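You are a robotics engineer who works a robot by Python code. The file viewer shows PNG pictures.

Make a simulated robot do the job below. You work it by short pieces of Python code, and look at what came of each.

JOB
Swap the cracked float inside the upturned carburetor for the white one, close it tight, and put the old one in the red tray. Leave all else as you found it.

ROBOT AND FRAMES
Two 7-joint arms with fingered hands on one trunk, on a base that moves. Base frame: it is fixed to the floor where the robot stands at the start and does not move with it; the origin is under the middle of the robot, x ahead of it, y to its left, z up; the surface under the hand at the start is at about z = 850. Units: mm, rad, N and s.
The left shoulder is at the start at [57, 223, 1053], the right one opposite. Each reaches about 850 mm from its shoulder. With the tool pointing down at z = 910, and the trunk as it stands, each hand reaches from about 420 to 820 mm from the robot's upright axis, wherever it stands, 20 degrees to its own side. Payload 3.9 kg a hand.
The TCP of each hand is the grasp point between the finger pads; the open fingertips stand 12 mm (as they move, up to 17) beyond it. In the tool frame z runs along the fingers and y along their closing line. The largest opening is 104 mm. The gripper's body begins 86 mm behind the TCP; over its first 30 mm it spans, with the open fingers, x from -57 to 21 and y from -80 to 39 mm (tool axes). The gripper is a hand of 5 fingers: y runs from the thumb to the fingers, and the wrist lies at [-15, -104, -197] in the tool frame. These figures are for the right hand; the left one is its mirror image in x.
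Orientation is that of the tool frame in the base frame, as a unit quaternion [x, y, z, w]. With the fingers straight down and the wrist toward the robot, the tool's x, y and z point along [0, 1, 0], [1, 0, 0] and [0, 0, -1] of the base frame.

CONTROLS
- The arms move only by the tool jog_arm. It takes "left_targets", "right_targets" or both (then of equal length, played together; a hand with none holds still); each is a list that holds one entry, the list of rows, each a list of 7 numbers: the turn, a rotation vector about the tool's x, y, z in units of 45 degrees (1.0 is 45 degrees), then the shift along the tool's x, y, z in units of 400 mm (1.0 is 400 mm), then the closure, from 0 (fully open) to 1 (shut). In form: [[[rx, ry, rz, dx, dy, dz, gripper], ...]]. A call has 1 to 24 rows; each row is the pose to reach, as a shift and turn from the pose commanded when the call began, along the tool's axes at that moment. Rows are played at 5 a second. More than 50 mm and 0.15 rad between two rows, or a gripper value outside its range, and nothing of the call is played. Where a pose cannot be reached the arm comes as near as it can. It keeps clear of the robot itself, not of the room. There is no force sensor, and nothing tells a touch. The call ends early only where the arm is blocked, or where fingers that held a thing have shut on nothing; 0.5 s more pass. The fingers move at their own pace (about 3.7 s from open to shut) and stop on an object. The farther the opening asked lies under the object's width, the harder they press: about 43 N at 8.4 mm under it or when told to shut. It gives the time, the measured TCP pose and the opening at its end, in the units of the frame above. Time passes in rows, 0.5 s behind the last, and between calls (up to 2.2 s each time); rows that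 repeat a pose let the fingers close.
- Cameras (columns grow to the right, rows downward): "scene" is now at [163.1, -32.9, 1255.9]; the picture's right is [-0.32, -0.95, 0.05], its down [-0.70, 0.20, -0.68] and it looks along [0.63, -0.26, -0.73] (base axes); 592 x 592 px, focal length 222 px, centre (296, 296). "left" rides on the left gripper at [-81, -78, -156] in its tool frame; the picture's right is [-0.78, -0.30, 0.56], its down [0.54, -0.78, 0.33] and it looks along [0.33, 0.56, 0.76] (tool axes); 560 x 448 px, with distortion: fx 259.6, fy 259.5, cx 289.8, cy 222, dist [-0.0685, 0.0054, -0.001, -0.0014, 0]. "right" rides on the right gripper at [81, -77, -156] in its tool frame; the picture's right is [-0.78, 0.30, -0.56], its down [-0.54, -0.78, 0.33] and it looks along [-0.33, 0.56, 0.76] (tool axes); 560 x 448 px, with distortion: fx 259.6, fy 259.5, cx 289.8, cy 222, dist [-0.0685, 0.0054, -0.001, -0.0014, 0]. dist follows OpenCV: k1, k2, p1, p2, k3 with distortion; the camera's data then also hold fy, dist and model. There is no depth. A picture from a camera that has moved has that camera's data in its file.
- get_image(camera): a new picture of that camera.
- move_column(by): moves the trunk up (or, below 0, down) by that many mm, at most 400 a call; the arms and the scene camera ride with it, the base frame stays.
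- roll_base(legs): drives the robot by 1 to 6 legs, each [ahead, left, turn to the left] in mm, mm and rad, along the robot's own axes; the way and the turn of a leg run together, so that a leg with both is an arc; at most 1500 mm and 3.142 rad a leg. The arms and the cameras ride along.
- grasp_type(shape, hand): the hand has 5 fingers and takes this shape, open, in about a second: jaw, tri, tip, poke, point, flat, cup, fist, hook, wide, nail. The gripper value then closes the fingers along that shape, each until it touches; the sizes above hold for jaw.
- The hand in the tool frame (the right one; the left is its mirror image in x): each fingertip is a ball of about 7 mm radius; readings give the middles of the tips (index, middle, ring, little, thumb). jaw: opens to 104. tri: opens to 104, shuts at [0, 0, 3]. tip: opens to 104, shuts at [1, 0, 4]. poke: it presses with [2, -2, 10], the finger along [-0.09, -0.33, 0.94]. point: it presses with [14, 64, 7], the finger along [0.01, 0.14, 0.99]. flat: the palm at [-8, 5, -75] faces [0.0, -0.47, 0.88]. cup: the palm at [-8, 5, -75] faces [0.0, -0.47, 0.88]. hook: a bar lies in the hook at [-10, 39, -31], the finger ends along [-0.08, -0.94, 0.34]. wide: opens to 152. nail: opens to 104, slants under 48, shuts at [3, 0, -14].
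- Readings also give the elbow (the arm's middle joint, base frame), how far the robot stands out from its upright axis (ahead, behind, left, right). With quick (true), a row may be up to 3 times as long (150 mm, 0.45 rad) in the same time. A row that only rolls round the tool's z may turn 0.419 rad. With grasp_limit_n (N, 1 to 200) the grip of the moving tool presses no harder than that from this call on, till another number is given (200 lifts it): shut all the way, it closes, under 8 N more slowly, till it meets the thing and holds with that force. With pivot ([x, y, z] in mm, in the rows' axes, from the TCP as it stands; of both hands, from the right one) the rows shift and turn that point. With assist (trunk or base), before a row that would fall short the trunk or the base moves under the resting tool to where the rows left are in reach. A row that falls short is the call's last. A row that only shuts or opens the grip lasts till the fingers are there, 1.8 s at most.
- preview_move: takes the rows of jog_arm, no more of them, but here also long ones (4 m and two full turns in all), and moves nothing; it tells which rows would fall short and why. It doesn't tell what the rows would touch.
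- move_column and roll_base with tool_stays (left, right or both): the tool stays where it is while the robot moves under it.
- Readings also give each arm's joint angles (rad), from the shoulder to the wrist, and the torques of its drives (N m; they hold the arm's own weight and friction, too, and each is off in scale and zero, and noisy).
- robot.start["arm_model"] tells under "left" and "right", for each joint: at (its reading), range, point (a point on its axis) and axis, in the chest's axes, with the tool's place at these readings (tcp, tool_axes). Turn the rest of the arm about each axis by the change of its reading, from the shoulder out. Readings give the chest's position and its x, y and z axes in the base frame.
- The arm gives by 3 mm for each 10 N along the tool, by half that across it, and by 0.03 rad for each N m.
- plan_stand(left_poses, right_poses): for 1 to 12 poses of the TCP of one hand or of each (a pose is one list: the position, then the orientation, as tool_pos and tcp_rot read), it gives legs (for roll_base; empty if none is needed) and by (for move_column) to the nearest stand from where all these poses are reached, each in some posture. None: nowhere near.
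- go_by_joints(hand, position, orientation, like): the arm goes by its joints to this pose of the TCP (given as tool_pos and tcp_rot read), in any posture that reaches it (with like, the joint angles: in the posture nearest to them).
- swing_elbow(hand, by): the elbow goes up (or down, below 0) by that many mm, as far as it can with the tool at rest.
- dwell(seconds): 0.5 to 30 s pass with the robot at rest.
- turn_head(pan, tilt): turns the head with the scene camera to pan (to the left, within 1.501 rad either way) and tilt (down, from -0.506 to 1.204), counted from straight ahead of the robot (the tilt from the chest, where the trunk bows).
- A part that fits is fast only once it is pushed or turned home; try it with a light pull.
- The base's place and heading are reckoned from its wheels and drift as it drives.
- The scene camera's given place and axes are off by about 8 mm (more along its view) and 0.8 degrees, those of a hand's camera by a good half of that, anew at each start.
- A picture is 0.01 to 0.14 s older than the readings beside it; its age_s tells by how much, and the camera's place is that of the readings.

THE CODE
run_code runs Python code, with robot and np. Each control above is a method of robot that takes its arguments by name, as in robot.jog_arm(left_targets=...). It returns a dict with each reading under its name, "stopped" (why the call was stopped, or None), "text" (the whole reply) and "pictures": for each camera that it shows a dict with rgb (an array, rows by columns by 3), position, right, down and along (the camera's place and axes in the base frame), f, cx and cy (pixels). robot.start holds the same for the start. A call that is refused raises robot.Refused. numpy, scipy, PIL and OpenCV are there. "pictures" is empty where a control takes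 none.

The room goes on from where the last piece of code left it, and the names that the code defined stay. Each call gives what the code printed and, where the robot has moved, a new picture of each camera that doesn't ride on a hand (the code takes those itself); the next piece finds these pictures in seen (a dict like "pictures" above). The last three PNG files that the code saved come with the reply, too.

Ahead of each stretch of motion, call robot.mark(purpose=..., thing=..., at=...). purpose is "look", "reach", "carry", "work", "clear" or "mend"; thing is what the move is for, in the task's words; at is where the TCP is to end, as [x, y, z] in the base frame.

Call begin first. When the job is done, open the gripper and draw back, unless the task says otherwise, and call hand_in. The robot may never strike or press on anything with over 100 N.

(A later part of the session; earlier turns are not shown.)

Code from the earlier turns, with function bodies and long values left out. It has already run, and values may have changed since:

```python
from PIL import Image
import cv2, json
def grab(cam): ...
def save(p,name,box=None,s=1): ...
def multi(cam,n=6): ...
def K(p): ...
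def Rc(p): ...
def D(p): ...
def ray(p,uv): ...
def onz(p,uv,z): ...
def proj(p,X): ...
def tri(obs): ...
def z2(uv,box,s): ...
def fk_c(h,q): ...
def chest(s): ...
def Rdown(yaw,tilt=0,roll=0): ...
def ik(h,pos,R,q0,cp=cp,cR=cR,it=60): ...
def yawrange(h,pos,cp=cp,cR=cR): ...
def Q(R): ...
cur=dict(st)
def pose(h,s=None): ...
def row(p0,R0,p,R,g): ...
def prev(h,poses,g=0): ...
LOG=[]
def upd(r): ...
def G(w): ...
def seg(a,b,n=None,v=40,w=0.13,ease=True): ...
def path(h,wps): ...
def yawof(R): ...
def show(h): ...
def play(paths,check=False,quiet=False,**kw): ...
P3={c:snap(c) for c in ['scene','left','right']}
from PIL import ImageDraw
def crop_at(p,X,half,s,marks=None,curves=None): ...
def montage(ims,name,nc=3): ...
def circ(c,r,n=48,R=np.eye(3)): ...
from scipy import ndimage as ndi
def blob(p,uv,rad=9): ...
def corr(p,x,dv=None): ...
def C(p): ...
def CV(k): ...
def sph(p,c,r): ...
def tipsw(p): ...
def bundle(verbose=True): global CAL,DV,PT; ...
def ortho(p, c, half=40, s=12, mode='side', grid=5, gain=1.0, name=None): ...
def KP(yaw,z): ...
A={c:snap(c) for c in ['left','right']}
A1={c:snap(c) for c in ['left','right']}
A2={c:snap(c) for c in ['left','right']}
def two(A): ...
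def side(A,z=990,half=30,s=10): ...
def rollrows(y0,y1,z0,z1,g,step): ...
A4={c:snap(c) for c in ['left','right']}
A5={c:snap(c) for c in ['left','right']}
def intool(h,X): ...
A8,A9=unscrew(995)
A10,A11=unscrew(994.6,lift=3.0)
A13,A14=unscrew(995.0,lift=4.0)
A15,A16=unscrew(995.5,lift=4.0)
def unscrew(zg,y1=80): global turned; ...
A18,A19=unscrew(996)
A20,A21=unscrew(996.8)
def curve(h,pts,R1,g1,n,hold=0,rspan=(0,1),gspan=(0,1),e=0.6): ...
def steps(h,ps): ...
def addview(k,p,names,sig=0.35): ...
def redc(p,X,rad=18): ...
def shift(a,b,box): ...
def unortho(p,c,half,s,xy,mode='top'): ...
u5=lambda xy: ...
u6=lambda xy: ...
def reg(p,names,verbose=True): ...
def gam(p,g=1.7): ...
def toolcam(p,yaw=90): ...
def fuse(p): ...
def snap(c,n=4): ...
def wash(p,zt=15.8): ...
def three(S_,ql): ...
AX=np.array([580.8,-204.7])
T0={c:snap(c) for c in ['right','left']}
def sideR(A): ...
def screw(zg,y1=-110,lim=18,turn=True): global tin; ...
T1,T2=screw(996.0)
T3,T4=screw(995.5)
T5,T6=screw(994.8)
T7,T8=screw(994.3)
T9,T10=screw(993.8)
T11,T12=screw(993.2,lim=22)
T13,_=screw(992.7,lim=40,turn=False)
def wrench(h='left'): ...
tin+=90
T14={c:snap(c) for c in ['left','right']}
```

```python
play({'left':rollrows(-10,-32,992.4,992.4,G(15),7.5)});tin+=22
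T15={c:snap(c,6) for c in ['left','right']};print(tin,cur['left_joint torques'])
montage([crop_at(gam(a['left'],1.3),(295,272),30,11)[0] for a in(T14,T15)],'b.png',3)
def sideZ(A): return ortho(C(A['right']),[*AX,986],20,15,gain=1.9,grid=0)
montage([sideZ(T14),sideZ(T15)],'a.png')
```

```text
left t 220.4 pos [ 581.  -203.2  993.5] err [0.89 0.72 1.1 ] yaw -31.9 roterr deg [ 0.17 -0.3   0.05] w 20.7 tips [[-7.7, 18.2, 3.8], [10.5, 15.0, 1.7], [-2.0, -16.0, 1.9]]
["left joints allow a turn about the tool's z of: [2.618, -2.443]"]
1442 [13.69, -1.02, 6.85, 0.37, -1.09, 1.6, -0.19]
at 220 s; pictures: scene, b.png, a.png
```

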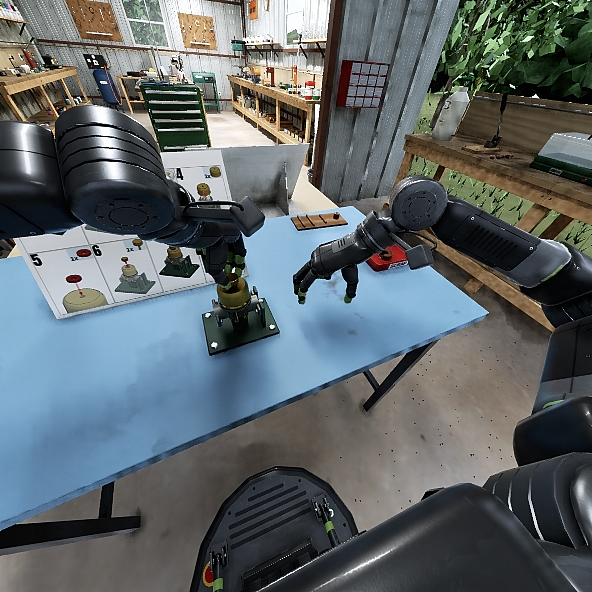

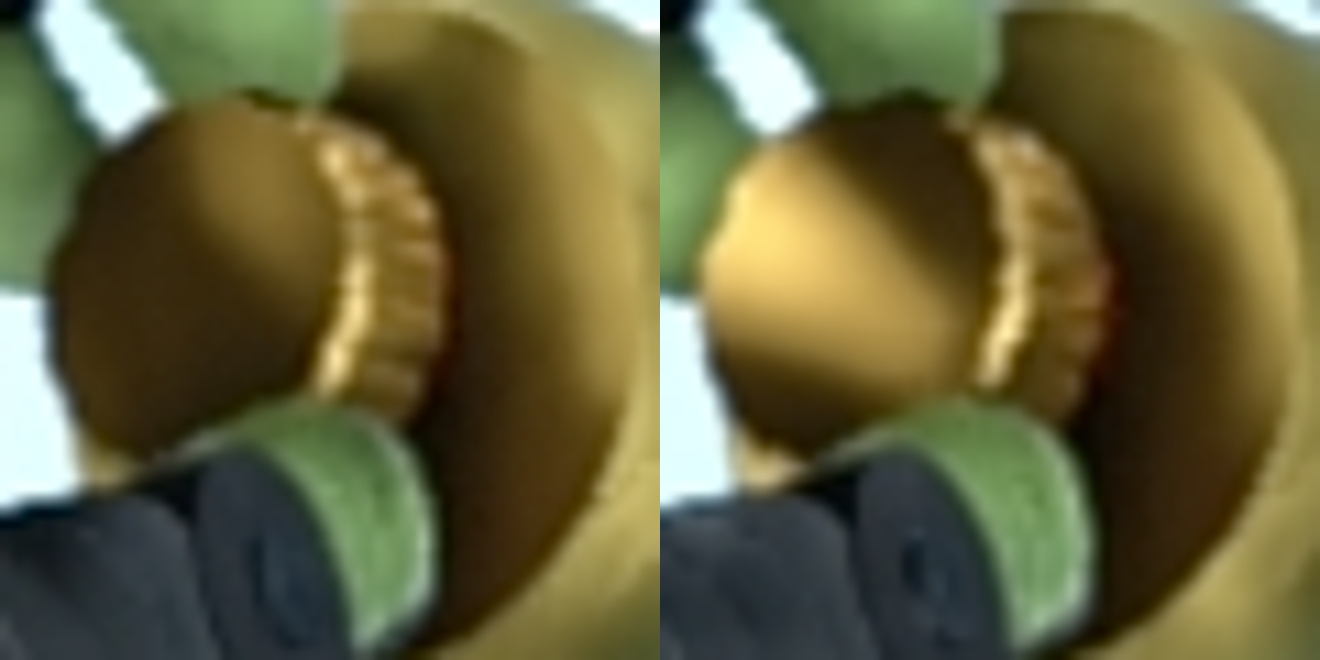

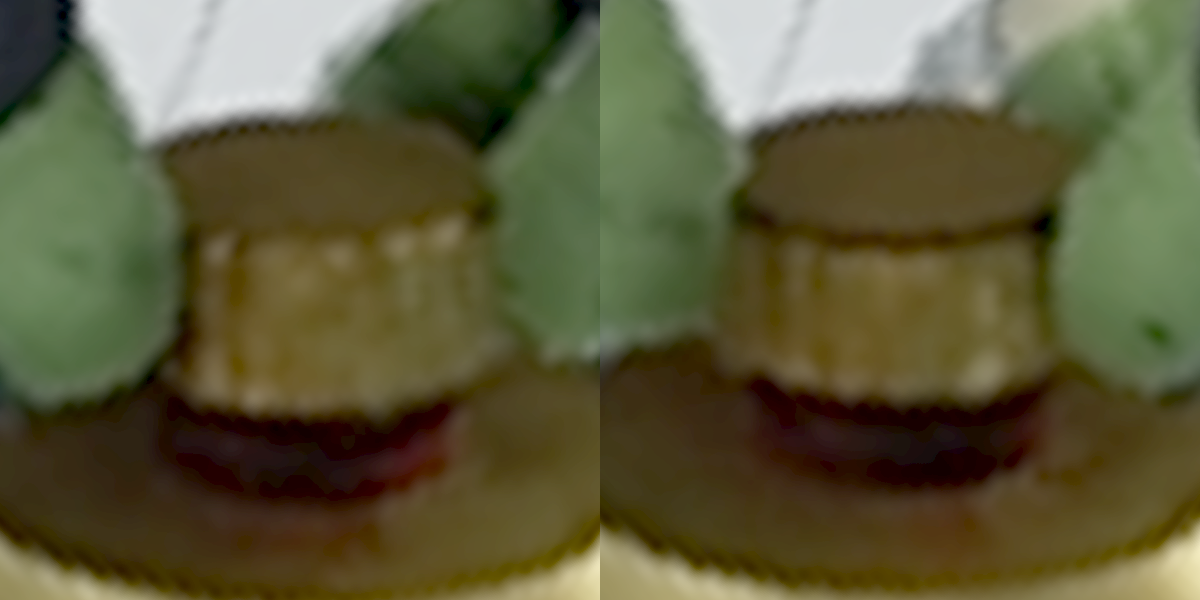

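```python
play({'left':rollrows(-32,-70,992.4,992.3,G(15),8)});tin+=38
T16={c:snap(c,6) for c in ['left','right']};print(tin,cur['left_joint torques'])
montage([crop_at(gam(a['left'],1.3),(295,272),30,10)[0] for a in(T14,T15,T16)],'b.png',3)
montage([sideZ(T15),sideZ(T16)],'a.png')
```

```text
left t 221.9 pos [ 581.  -201.5  993.7] err [0.26 2.16 1.4 ] yaw -69.9 roterr deg [-0.19 -0.27  0.15] w 21.1 tips [[-7.7, 18.2, 3.8], [10.5, 15.0, 1.7], [-1.4, -15.4, 2.2]]
["left joints allow a turn about the tool's z of: [2.094, -2.967]"]
1480 [15.45, -3.96, 7.17, 1.15, -0.1, 2.03, -0.16]
at 222 s; pictures: scene, b.png, a.png
```

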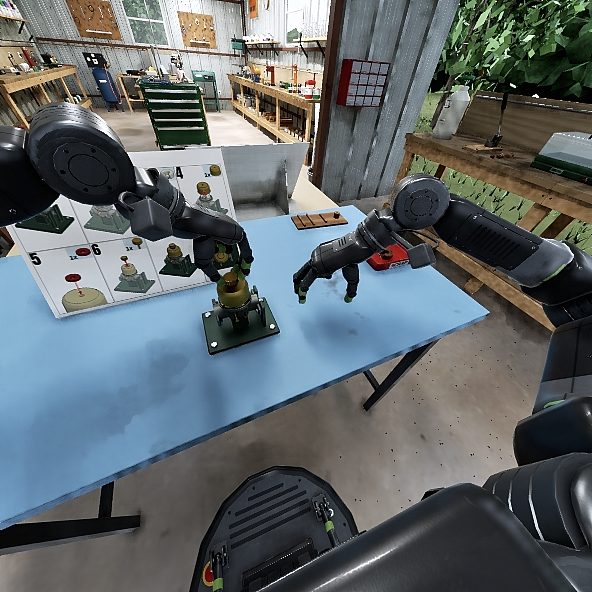

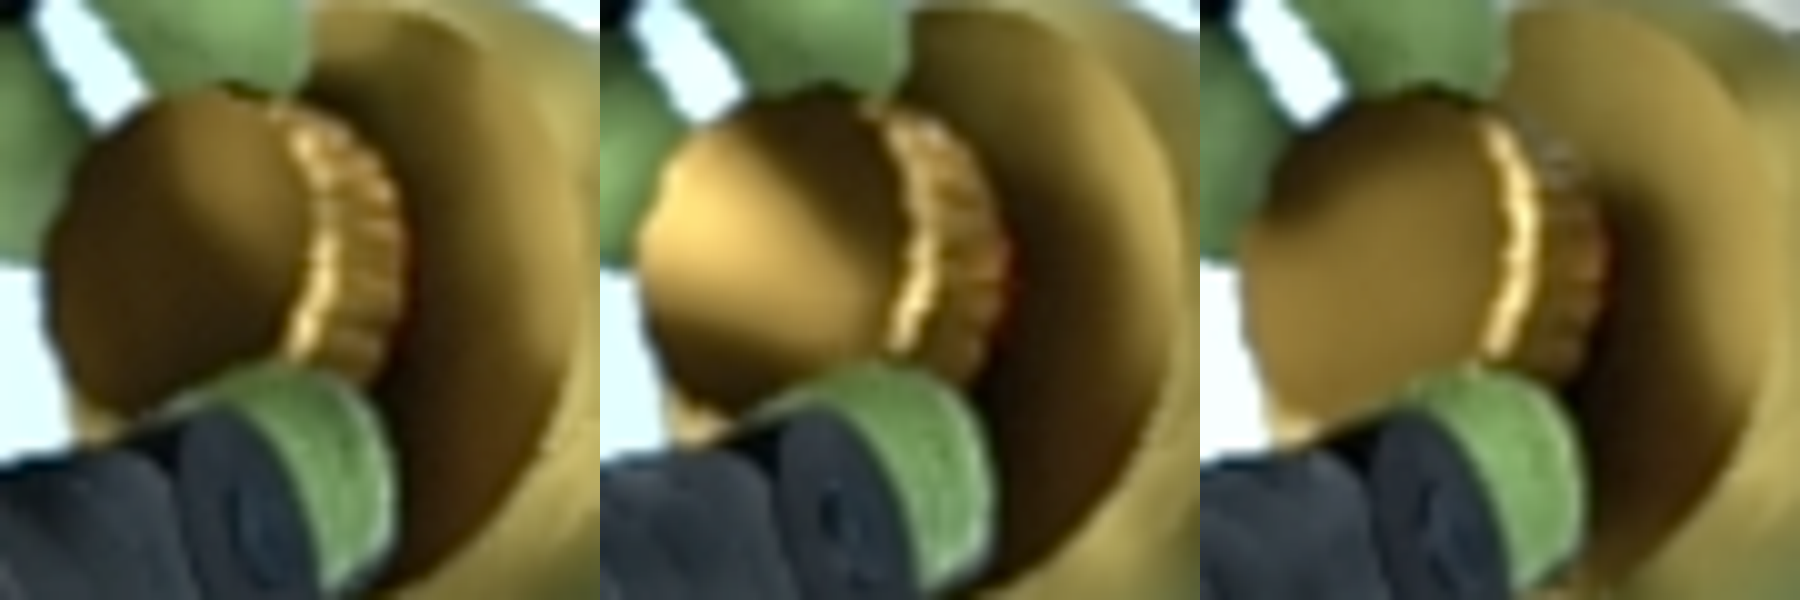

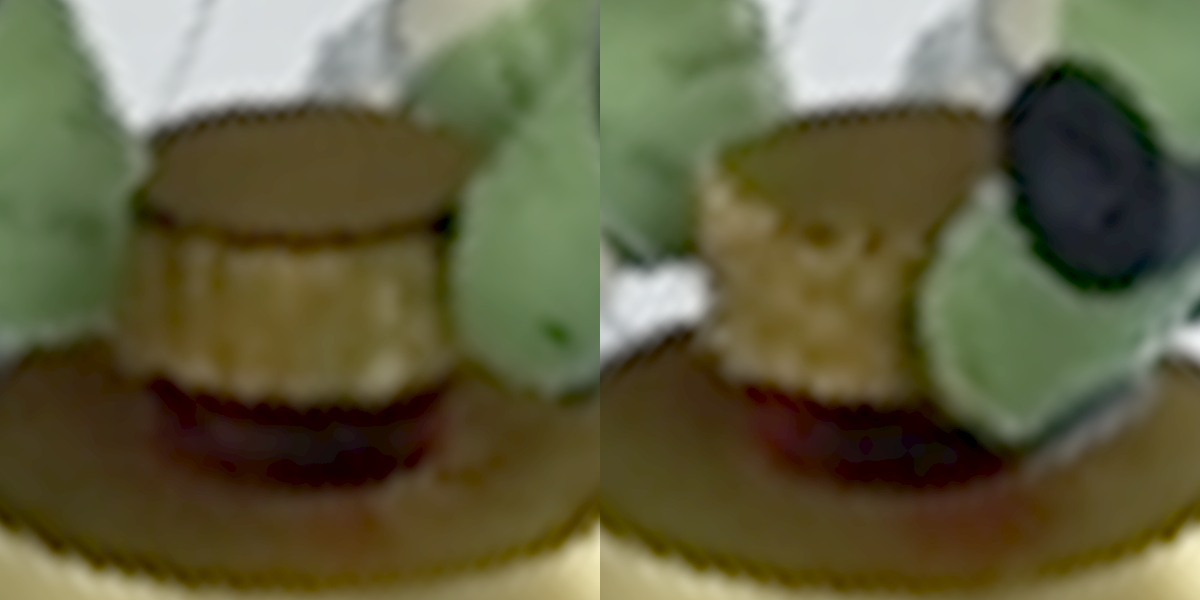

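```python
play({'left':rollrows(-70,-80,992.3,992.3,G(15),5)});tin+=10
T17={c:snap(c,6) for c in ['left','right']};print(tin,cur['left_joint torques'])
montage([crop_at(gam(a['left'],1.5),(295,272),30,10)[0] for a in(T15,T16,T17)],'b.png',3)
montage([sideZ(T16),sideZ(T17)],'a.png')
def unwrap(q,zs=(983,996),r=13,az0=None,span=70):
    if az0 is None: d=q['position'][:2]-AX;az0=np.degrees(np.arctan2(d[1],d[0]))
    az=np.radians(az0+np.arange(-span,span,0.125));z=np.arange(zs[1],zs[0],-0.1);A_,Z=np.meshgrid(az,z)
    X=np.stack([AX[0]+r*np.cos(A_),AX[1]+r*np.sin(A_),Z],-1).reshape(-1,3);uv=proj(q,X).reshape(*Z.shape,2).astype(np.float32)
    a=cv2.remap(q['rgb'],uv[...,0],uv[...,1],cv2.INTER_CUBIC);return Image.fromarray((255*(a/255.)**(1/1.5)).astype(np.uint8)),az0
ims=[]
for a,n in [(T13,['BL','BR','FR']),(T14,['FL','FR']),(T15,['FL','FR']),(T16,['FL','FR','BL']),(T17,['FL','FR','BL'])]:
    q=reg(a['left'],n);im,az=unwrap(q);ims.append(im);print(az,yawof(q['tR']))
montage(ims,'c.png',1)
```

```text
left t 222.7 pos [ 581.  -201.8  993.7] err [0.08 1.86 1.4 ] yaw -79.7 roterr deg [-0.22 -0.13  0.33] w 21.2 tips [[-6.7, 17.2, 2.9], [10.2, 15.3, 1.7], [-1.4, -15.4, 2.2]]
["left joints allow a turn about the tool's z of: [1.92, -3.142]"]
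1490 [15.64, -3.94, 7.08, 1.86, 0.1, 1.81, -0.2]
reg left [ 579.09 -205.8   993.13] d [-0.03  0.05 -0.15] [-0.    0.02 -0.09] res [-0.06  0.1   0.3   0.22 -0.26 -0.32]
-53.59067704597829 80.14670901860735
reg left [ 579.18 -203.65  993.03] d [-0.09 -0.19 -0.02] [-0.02  0.    0.05] res [ 0.08  0.09 -0.06 -0.09]
-143.11488800998285 -9.626476764347062
reg left [ 580.01 -203.43  992.9 ] d [-0.36 -0.58 -0.74] [-0.04  0.    0.08] res [ 0.23  0.   -0.17 -0.01]
-165.18471527184695 -31.83186129553013
reg left [ 581.37 -202.96  993.05] d [-0.17 -0.93 -0.31] [-0.03  0.01 -0.01] res [-0.12 -0.07  0.08 -0.03  0.08  0.05]
156.4119422937305 -69.76550132565463
reg left [ 581.51 -202.97  992.64] d [ 0.16 -0.67 -0.72] [-0.03  0.01  0.08] res [-0.15 -0.17 -0.04  0.04  0.21  0.14]
146.6315581941531 -79.6010432552639
at 223 s; pictures: scene, b.png, a.png, c.png
```

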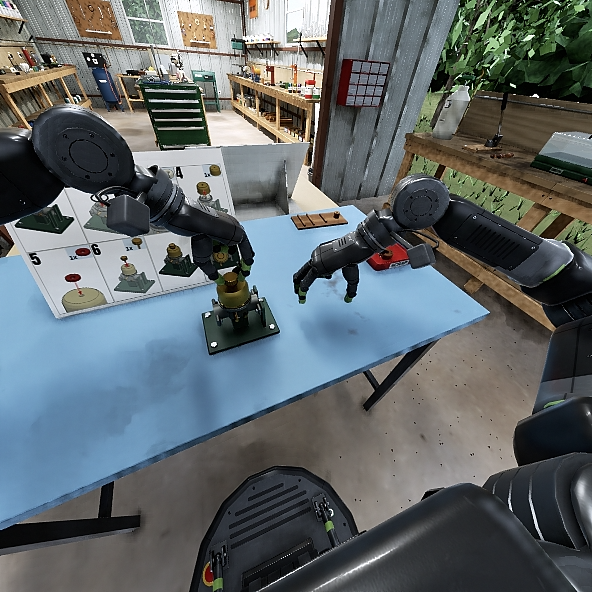

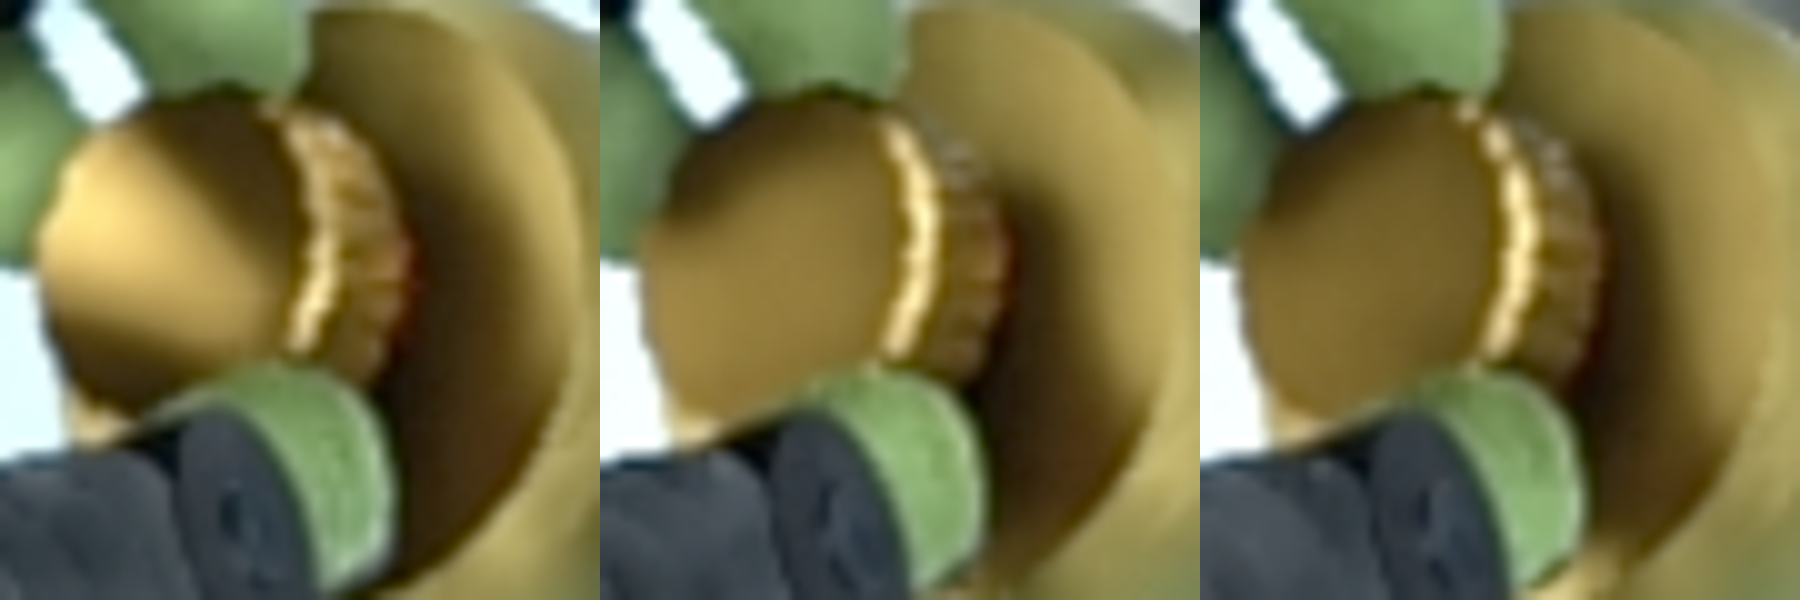

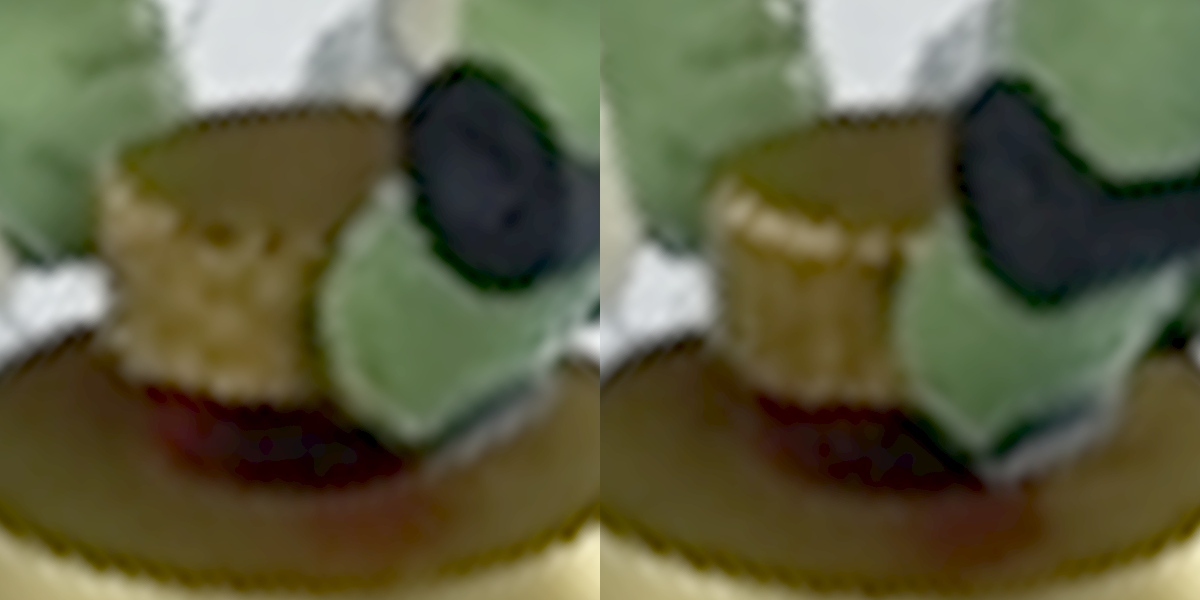

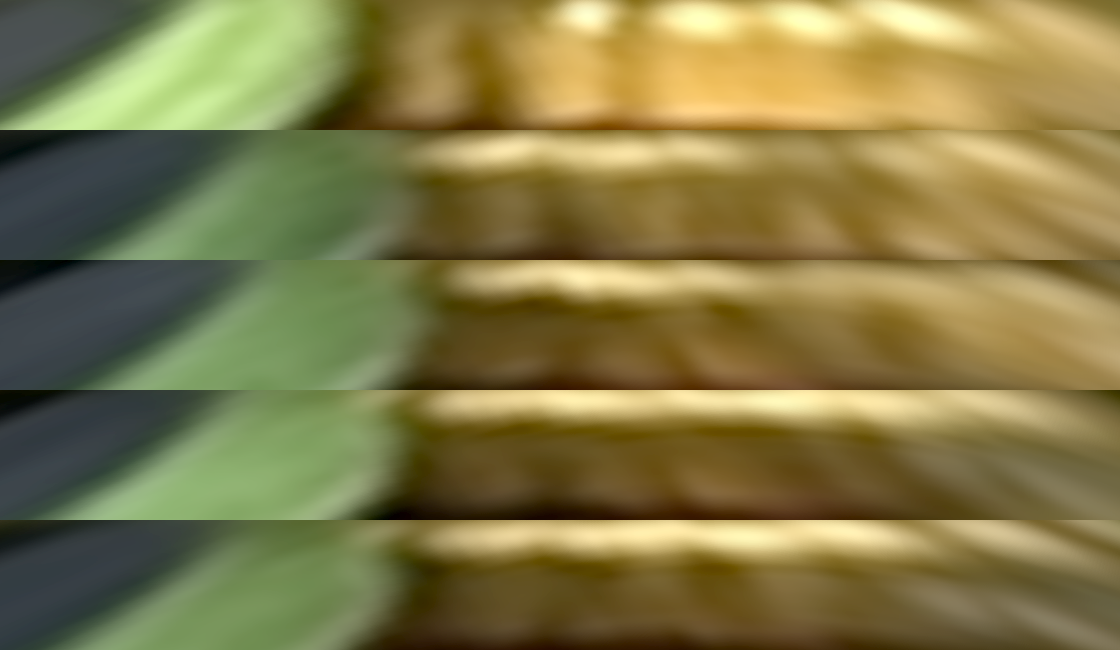

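```python
play({'left':rollrows(-80,-117.5,992.3,992.2,G(15),7.5)});tin+=37.5
T18={c:snap(c,6) for c in ['left','right']};print(tin,cur['left_joint torques'])
montage([crop_at(gam(a['left'],1.5),(295,272),30,10)[0] for a in(A1,T17,T18)],'b.png',3)
q=reg(T18['left'],['FL','BL']);im,az=unwrap(q);ims.append(im);print(az,yawof(q['tR']))
montage(ims,'c.png',1)
```

```text
left t 224.2 pos [ 584.  -203.   993.2] err [2.47 0.95 1.  ] yaw -117.2 roterr deg [-0.3  -0.28  0.32] w 20.4 tips [[-8.0, 18.3, 2.8], [8.9, 15.9, 3.1], [-1.4, -15.4, 2.2]]
["left joints allow a turn about the tool's z of: [1.222, -3.84]"]
1527.5 [15.96, -2.97, 6.44, 3.22, 0.65, 0.36, -0.3]
reg left [ 583.04 -203.71  992.99] d [-0.88 -0.71 -0.61] [-0.03  0.03  0.03] res [-0.12  0.05  0.14 -0.1 ]
109.14302407125197 -117.12018654523324
at 224 s; pictures: scene, b.png, c.png
```

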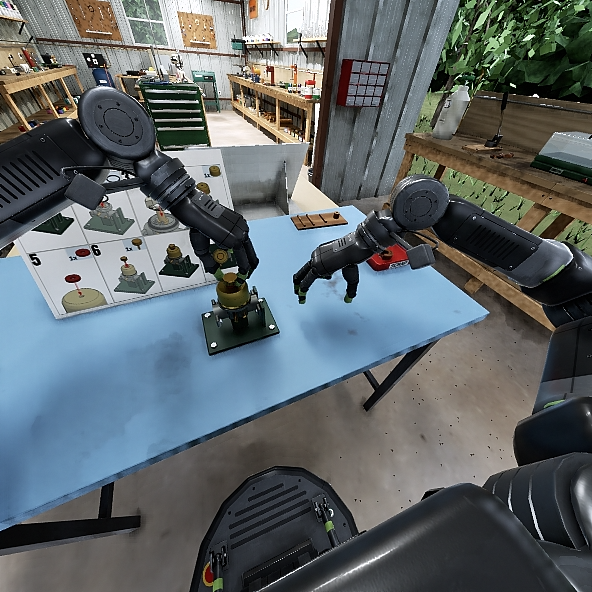

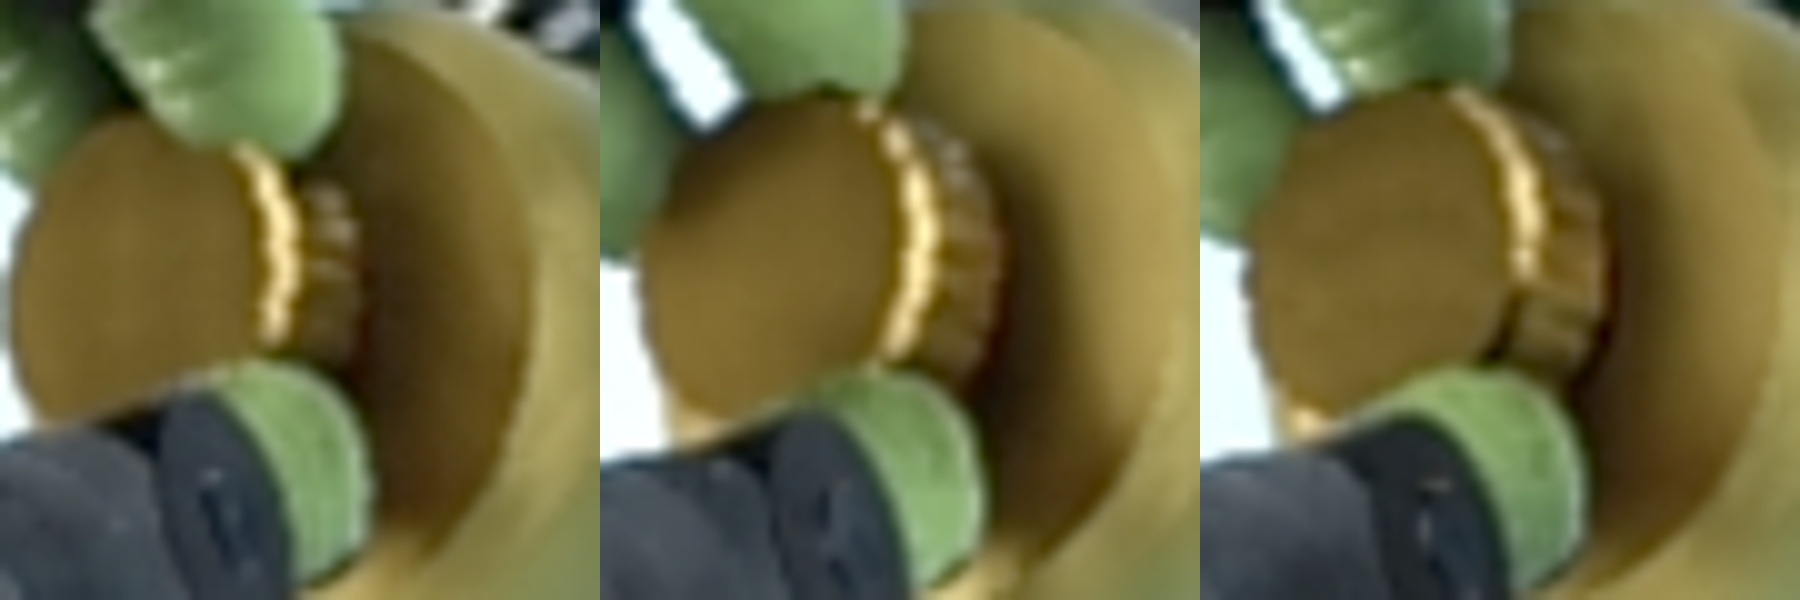

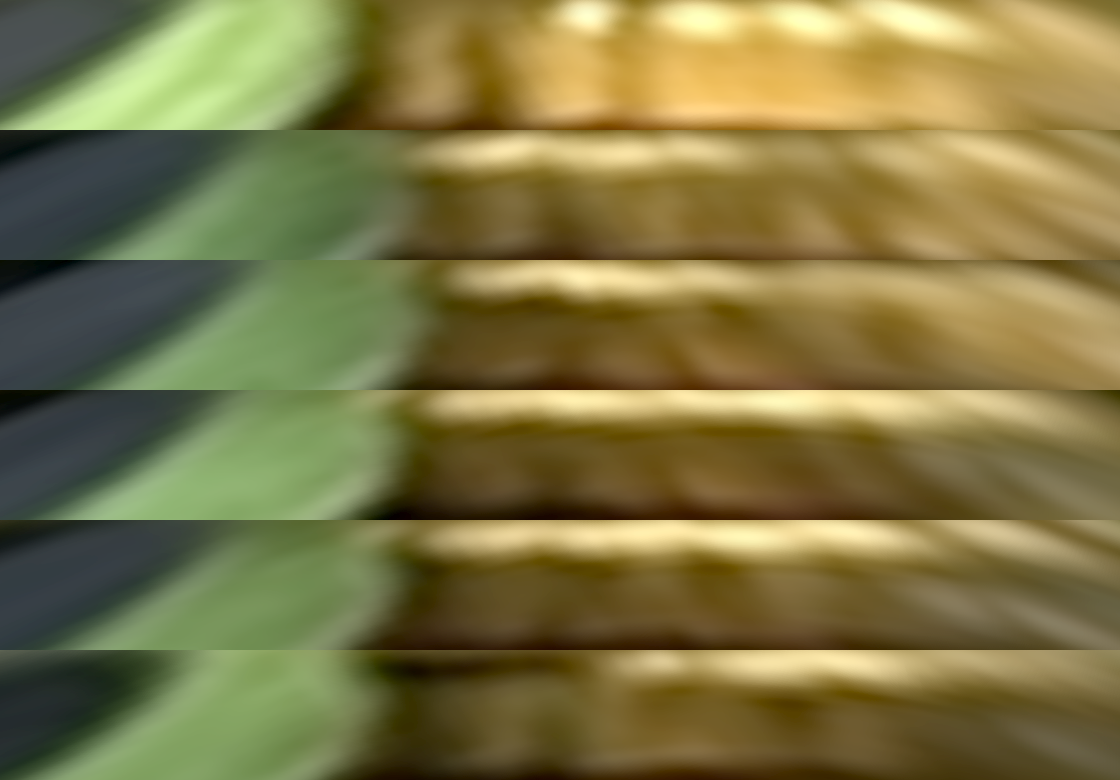

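```python
import matplotlib
matplotlib.use('Agg')
def strip(q,z=994.5):
    d=AX-q['position'][:2];d/=np.linalg.norm(d);e=np.array([d[1],-d[0]])
    s=np.arange(-42,20,0.05);t=np.arange(-3,3,0.05);S_,T_=np.meshgrid(s,t)
    X=np.stack([AX[0]+S_*d[0]+T_*e[0],AX[1]+S_*d[1]+T_*e[1],0*S_+z],-1).reshape(-1,3);uv=proj(q,X).reshape(*S_.shape,2).astype(np.float32)
    a=cv2.remap(q['rgb'],uv[...,0],uv[...,1],cv2.INTER_CUBIC);im=Image.fromarray((255*(a/255.)**(1/1.5)).astype(np.uint8));dr=ImageDraw.Draw(im)
    for x in range(0,im.width,20):dr.line([x,0,x,6],fill=(255,0,255))
    return im
ims2=[]
for a,n in [(A,['FL','BL']),(A1,['FL','BL']),(A4,['FL','BL']),(A5,['FL','BL']),(A8,['FL','BL']),(T10,['FL','BL']),(T12,['FL','BL']),(T18,['FL','BL'])]:
    ims2.append(strip(reg(a['left'],n)))
montage(ims2,'a.png',1)
def regR(p):
    return C(p)
montage([ortho(C(a['right']),[*AX,985],25,12,gain=1.7) for a in(P3,A2,T15)],'b.png');print([C(a['right'])['position'] for a in(P3,A2,T15)])
```

```text
Traceback (most recent call last):
  File "code79", line 1, in <module>
    import matplotlib
ModuleNotFoundError: No module named 'matplotlib'
at 224 s; pictures: none, as the robot has not moved
```

```python
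def strip(q,z=994.5):
    d=AX-q['position'][:2];d/=np.linalg.norm(d);e=np.array([d[1],-d[0]])
    s=np.arange(-42,20,0.05);t=np.arange(-3,3,0.05);S_,T_=np.meshgrid(s,t)
    X=np.stack([AX[0]+S_*d[0]+T_*e[0],AX[1]+S_*d[1]+T_*e[1],0*S_+z],-1).reshape(-1,3);uv=proj(q,X).reshape(*S_.shape,2).astype(np.float32)
    a=cv2.remap(q['rgb'],uv[...,0],uv[...,1],cv2.INTER_CUBIC);im=Image.fromarray((255*(a/255.)**(1/1.5)).astype(np.uint8));dr=ImageDraw.Draw(im)
    for x in range(0,im.width,20):dr.line([x,0,x,6],fill=(255,0,255))
    b=a[...,2].astype(float).mean(0);i=np.argmax((b>(b[1000]+b[-20])/2)&(s>8));print('   far edge',s[i])
    return im
ims2=[]
for a,n in [(A,['FL','BL']),(A1,['FL','BL']),(A4,['FL','BL']),(A5,['FL','BL']),(A8,['FL','BL']),(T10,['FL','BL']),(T12,['FL','BL']),(T18,['FL','BL'])]:
    ims2.append(strip(reg(a['left'],n)))
montage(ims2,'a.png',1)
for a in(A10,A13,A15,A18,A20,T0,T2,T4,T6,T8): strip(reg(a['left'],['FL','BL'],False))
montage([ortho(C(a['right']),[*AX,985],25,12,gain=1.7) for a in(P3,A2,T15)],'b.png');print([C(a['right'])['position'] for a in(P3,A2,T15)])
```

```text
reg left [ 580.34 -202.77  991.96] d [0.05 0.37 0.04] [0.01 0.01 0.06] res [-0.1  -0.12  0.11  0.15]
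   far edge 11.99999999999693
reg left [ 578.32 -201.51  993.9 ] d [-0.01 -0.11 -0.43] [-0.01  0.01  0.04] res [-0.15 -0.02  0.16  0.02]
   far edge 11.949999999996933
reg left [ 581.19 -202.9   995.99] d [ 0.05 -0.47 -0.44] [-0.02  0.01  0.05] res [-0.2  -0.01  0.19  0.01]
   far edge 12.89999999999688
reg left [ 581.17 -202.94  993.14] d [-0.37 -1.12  0.12] [-0.03  0.01  0.02] res [-0.04 -0.05  0.02 -0.01]
   far edge 13.449999999996848
reg left [ 580.61 -202.93  995.22] d [-0.21 -0.16 -0.02] [-0.01  0.01  0.01] res [-0.01 -0.02  0.02  0.  ]
   far edge 13.299999999996857
reg left [ 581.81 -203.12  993.01] d [-0.23 -0.91  0.21] [-0.02  0.02  0.08] res [-0.18 -0.18  0.15  0.14]
   far edge 14.149999999996808
reg left [ 580.65 -203.54  992.41] d [-1.    0.09 -0.36] [-0.    0.04  0.07] res [-0.13 -0.09  0.18  0.06]
   far edge 13.649999999996837
reg left [ 583.04 -203.71  992.99] d [-0.88 -0.71 -0.61] [-0.03  0.03  0.03] res [-0.12  0.05  0.14 -0.1 ]
   far edge 16.499999999996675
   far edge 14.049999999996814
   far edge 14.099999999996811
   far edge 15.249999999996746
   far edge 15.649999999996723
   far edge 16.149999999996695
   far edge 15.34999999999674
   far edge 15.849999999996712
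   far edge 15.249999999996746
   far edge 14.699999999996777
   far edge 14.149999999996808
[array([ 432.25, -430.11, 1114.04]), array([ 431.8 , -430.01, 1113.04]), array([ 433.64, -424.78, 1091.65])]
at 224 s; pictures: a.png, b.png
```

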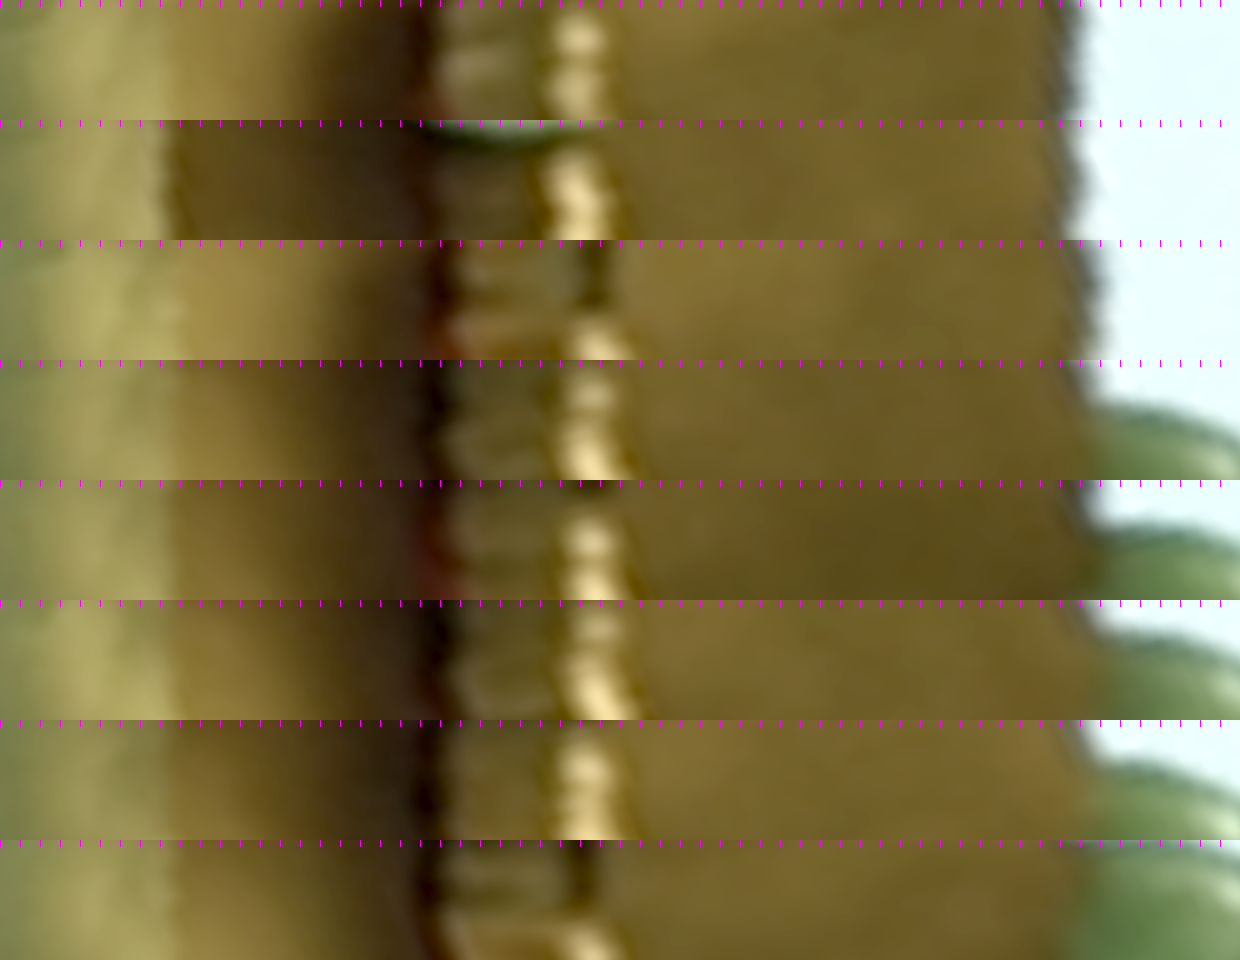

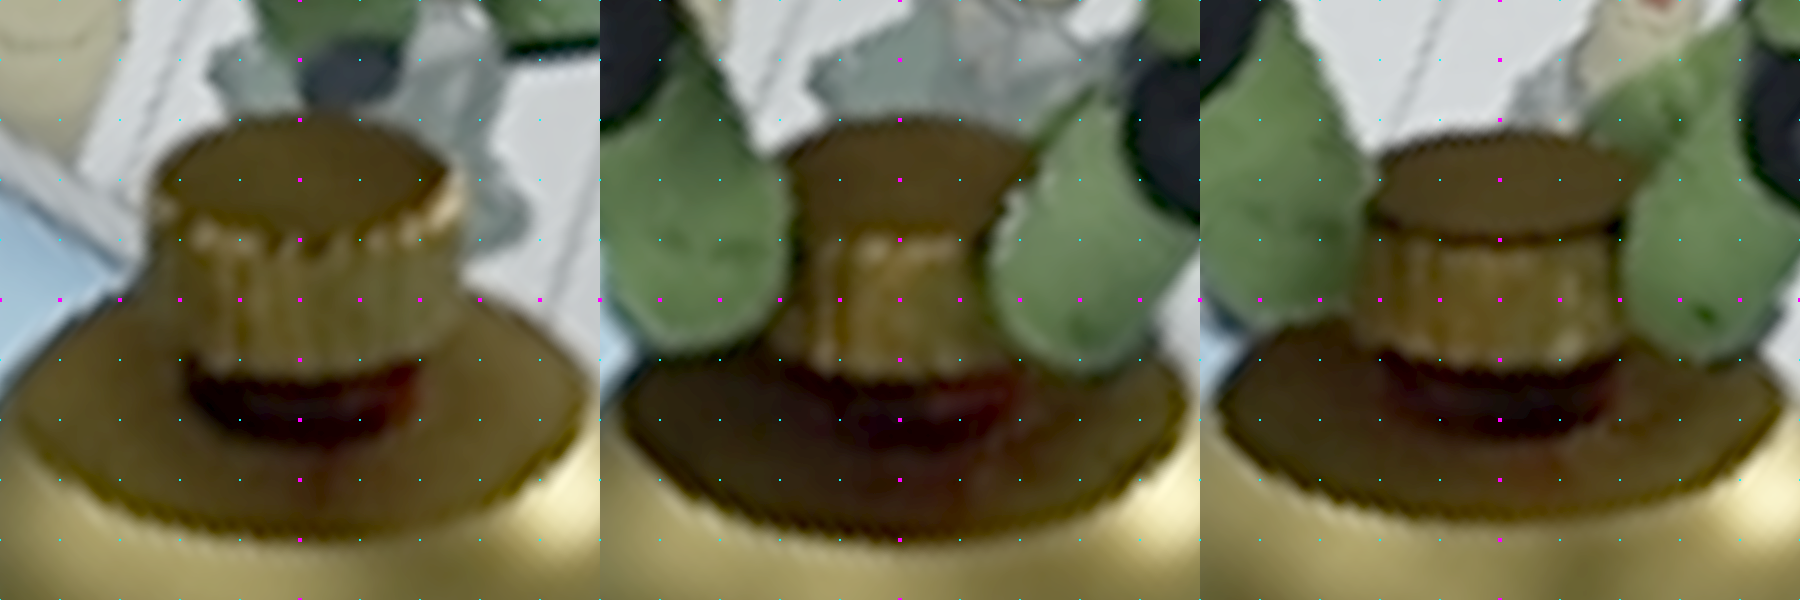

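```python
ps=rollrows(-117.5,-155,992.2,992.2,G(15),7.5);play({'left':ps},check=True)
play({'left':ps});tin+=37.5
T19={c:snap(c,6) for c in ['left','right']};print(tin,cur['left_joint torques'])
montage([crop_at(gam(a['left'],1.5),(295,272),30,10)[0] for a in(T17,T18,T19)],'b.png',3)
q=reg(T19['left'],['FL','BL','BR']);im,az=unwrap(q);ims.append(im);print(az,yawof(q['tR']))
montage(ims[-3:],'c.png',1)
```

```text
5 every row is in reach
left fingertips at the last pose, as now bent (base frame): [[563.0, -205.0, 989.0], [572.0, -219.0, 989.0], [597.0, -225.0, 1058.0], [603.0, -236.0, 1063.0], [597.0, -197.0, 990.0]]
left t 225.6 pos [ 584.7 -206.5  993.6] err [ 2.87 -1.95  1.4 ] yaw -154.0 roterr deg [-0.51  0.05  0.99] w 20.3 tips [[-9.0, 18.0, 3.1], [9.7, 13.5, 1.2], [-1.4, -15.4, 2.2]]
["left joints allow a turn about the tool's z of: [0.524, -4.538]"]
1565.0 [16.55, -0.08, 4.91, 4.36, 0.88, -2.29, -0.18]
reg left [ 584.21 -206.38  991.5 ] d [-0.17  0.43 -0.91] [ 0.01  0.01 -0.  ] res [-0.1   0.15  0.1  -0.04  0.05 -0.11]
71.47131680869593 -154.03822560678427
at 226 s; pictures: scene, b.png, c.png
```

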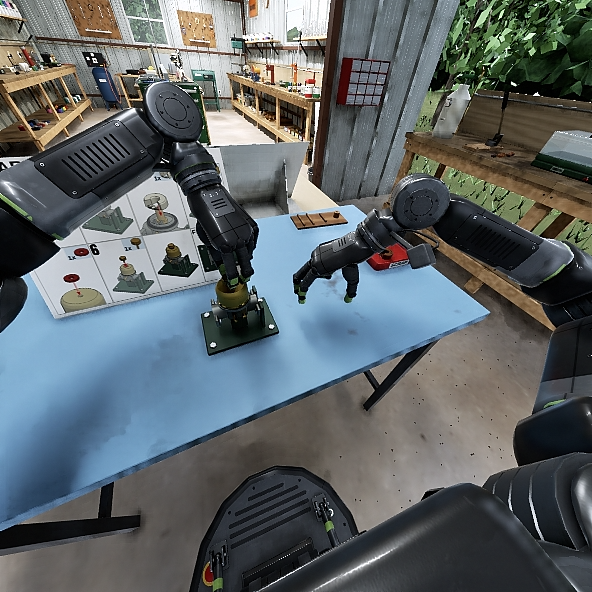

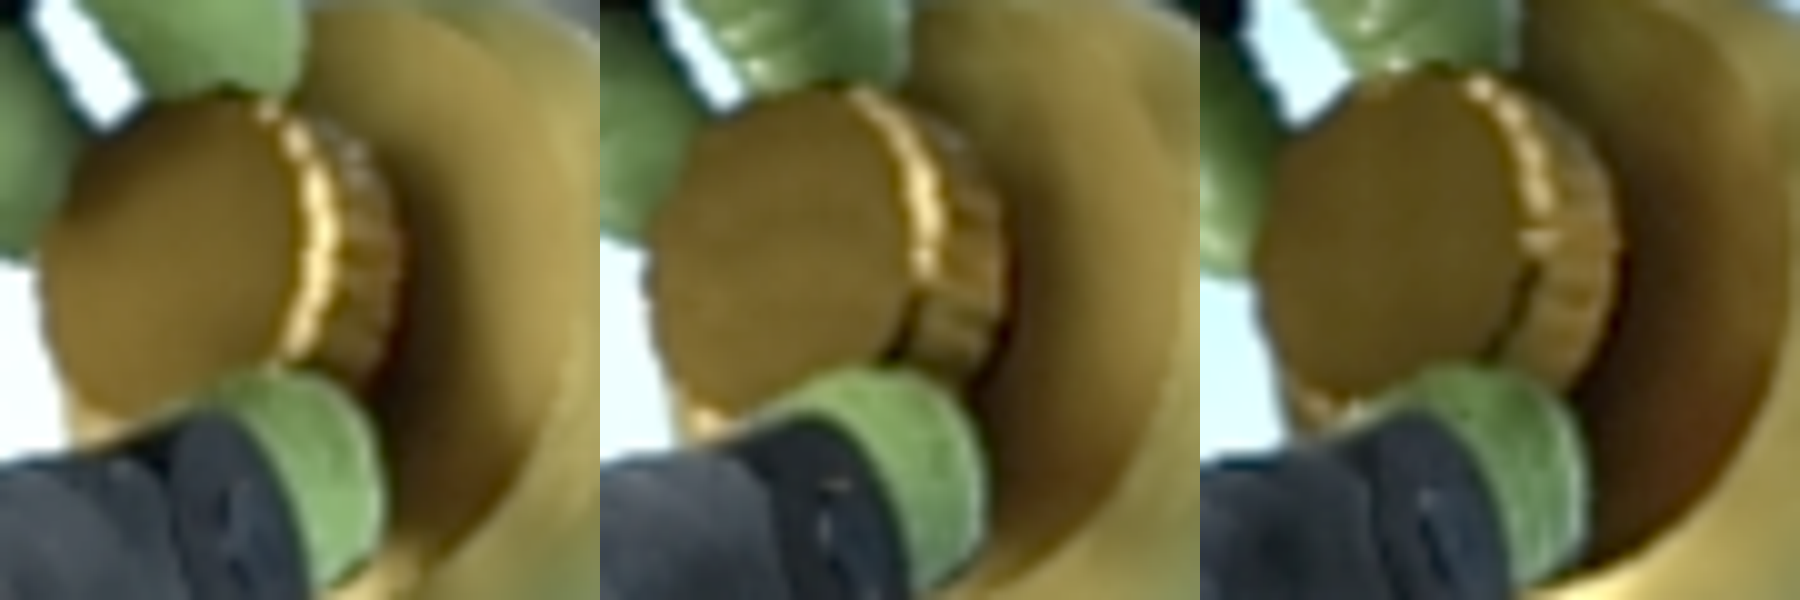

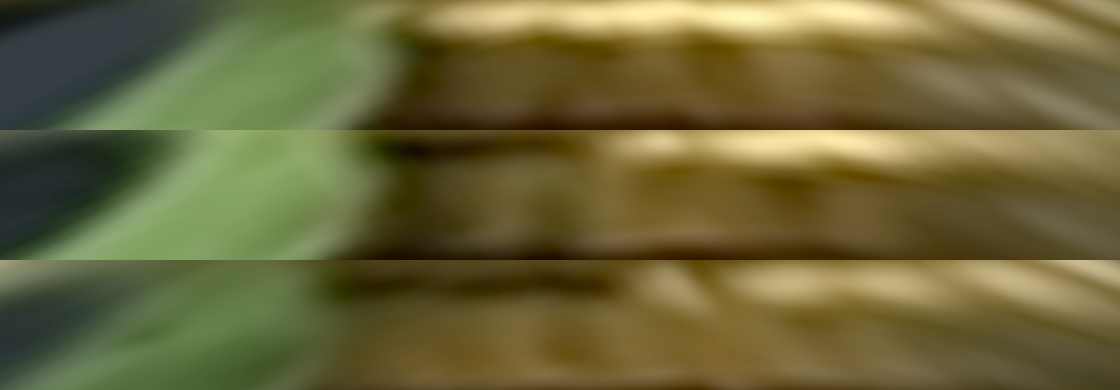

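```python
play({'left':rollrows(-155,-162.5,992.2,992.2,G(15),3.75)});tin+=7.5
T20={c:snap(c,6) for c in ['left','right']};print(tin,cur['left_joint torques'])
montage([crop_at(gam(a['left'],1.5),(295,272),30,10)[0] for a in(T18,T19,T20)],'b.png',3)
q19=reg(T19['left'],['FL','BL','BR']);q=reg(T20['left'],['FL','BL','BR']);im,az=unwrap(q);ims.append(im);print(az,yawof(q['tR']))
def enh(im):
    a=np.array(im.convert('L')).astype(float);a=(a-ndi.gaussian_filter1d(a,45,axis=1))*6+128;return Image.fromarray(np.clip(a,0,255).astype(np.uint8)).convert('RGB')
montage([enh(i) for i in ims[-4:]],'c.png',1)
montage([sideZ(T19),sideZ(T20)],'a.png')
```

```text
left t 226.6 pos [ 578.8 -210.6  993.4] err [-3.04 -5.91  1.2 ] yaw -162.6 roterr deg [-0.78  0.29 -0.09] w 12.1 tips [[-7.5, 12.9, 3.0], [9.2, 12.0, 2.4], [10.3, 5.3, -6.0]]
["left joints allow a turn about the tool's z of: [0.349, -4.363]"]
1572.5 [16.68, 7.31, 3.85, 0.37, -1.91, -2.68, 0.0]
reg left [ 584.21 -206.38  991.5 ] d [-0.17  0.43 -0.91] [ 0.01  0.01 -0.  ] res [-0.1   0.15  0.1  -0.04  0.05 -0.11]
reg left [ 578.43 -210.33  992.88] d [-0.05  0.43 -1.02] [-0. -0.  0.] res [-0.12  0.25  0.16 -0.1  -0.   -0.14]
64.71243770285173 -162.53815734419572
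at 227 s; pictures: scene, b.png, c.png, a.png
```

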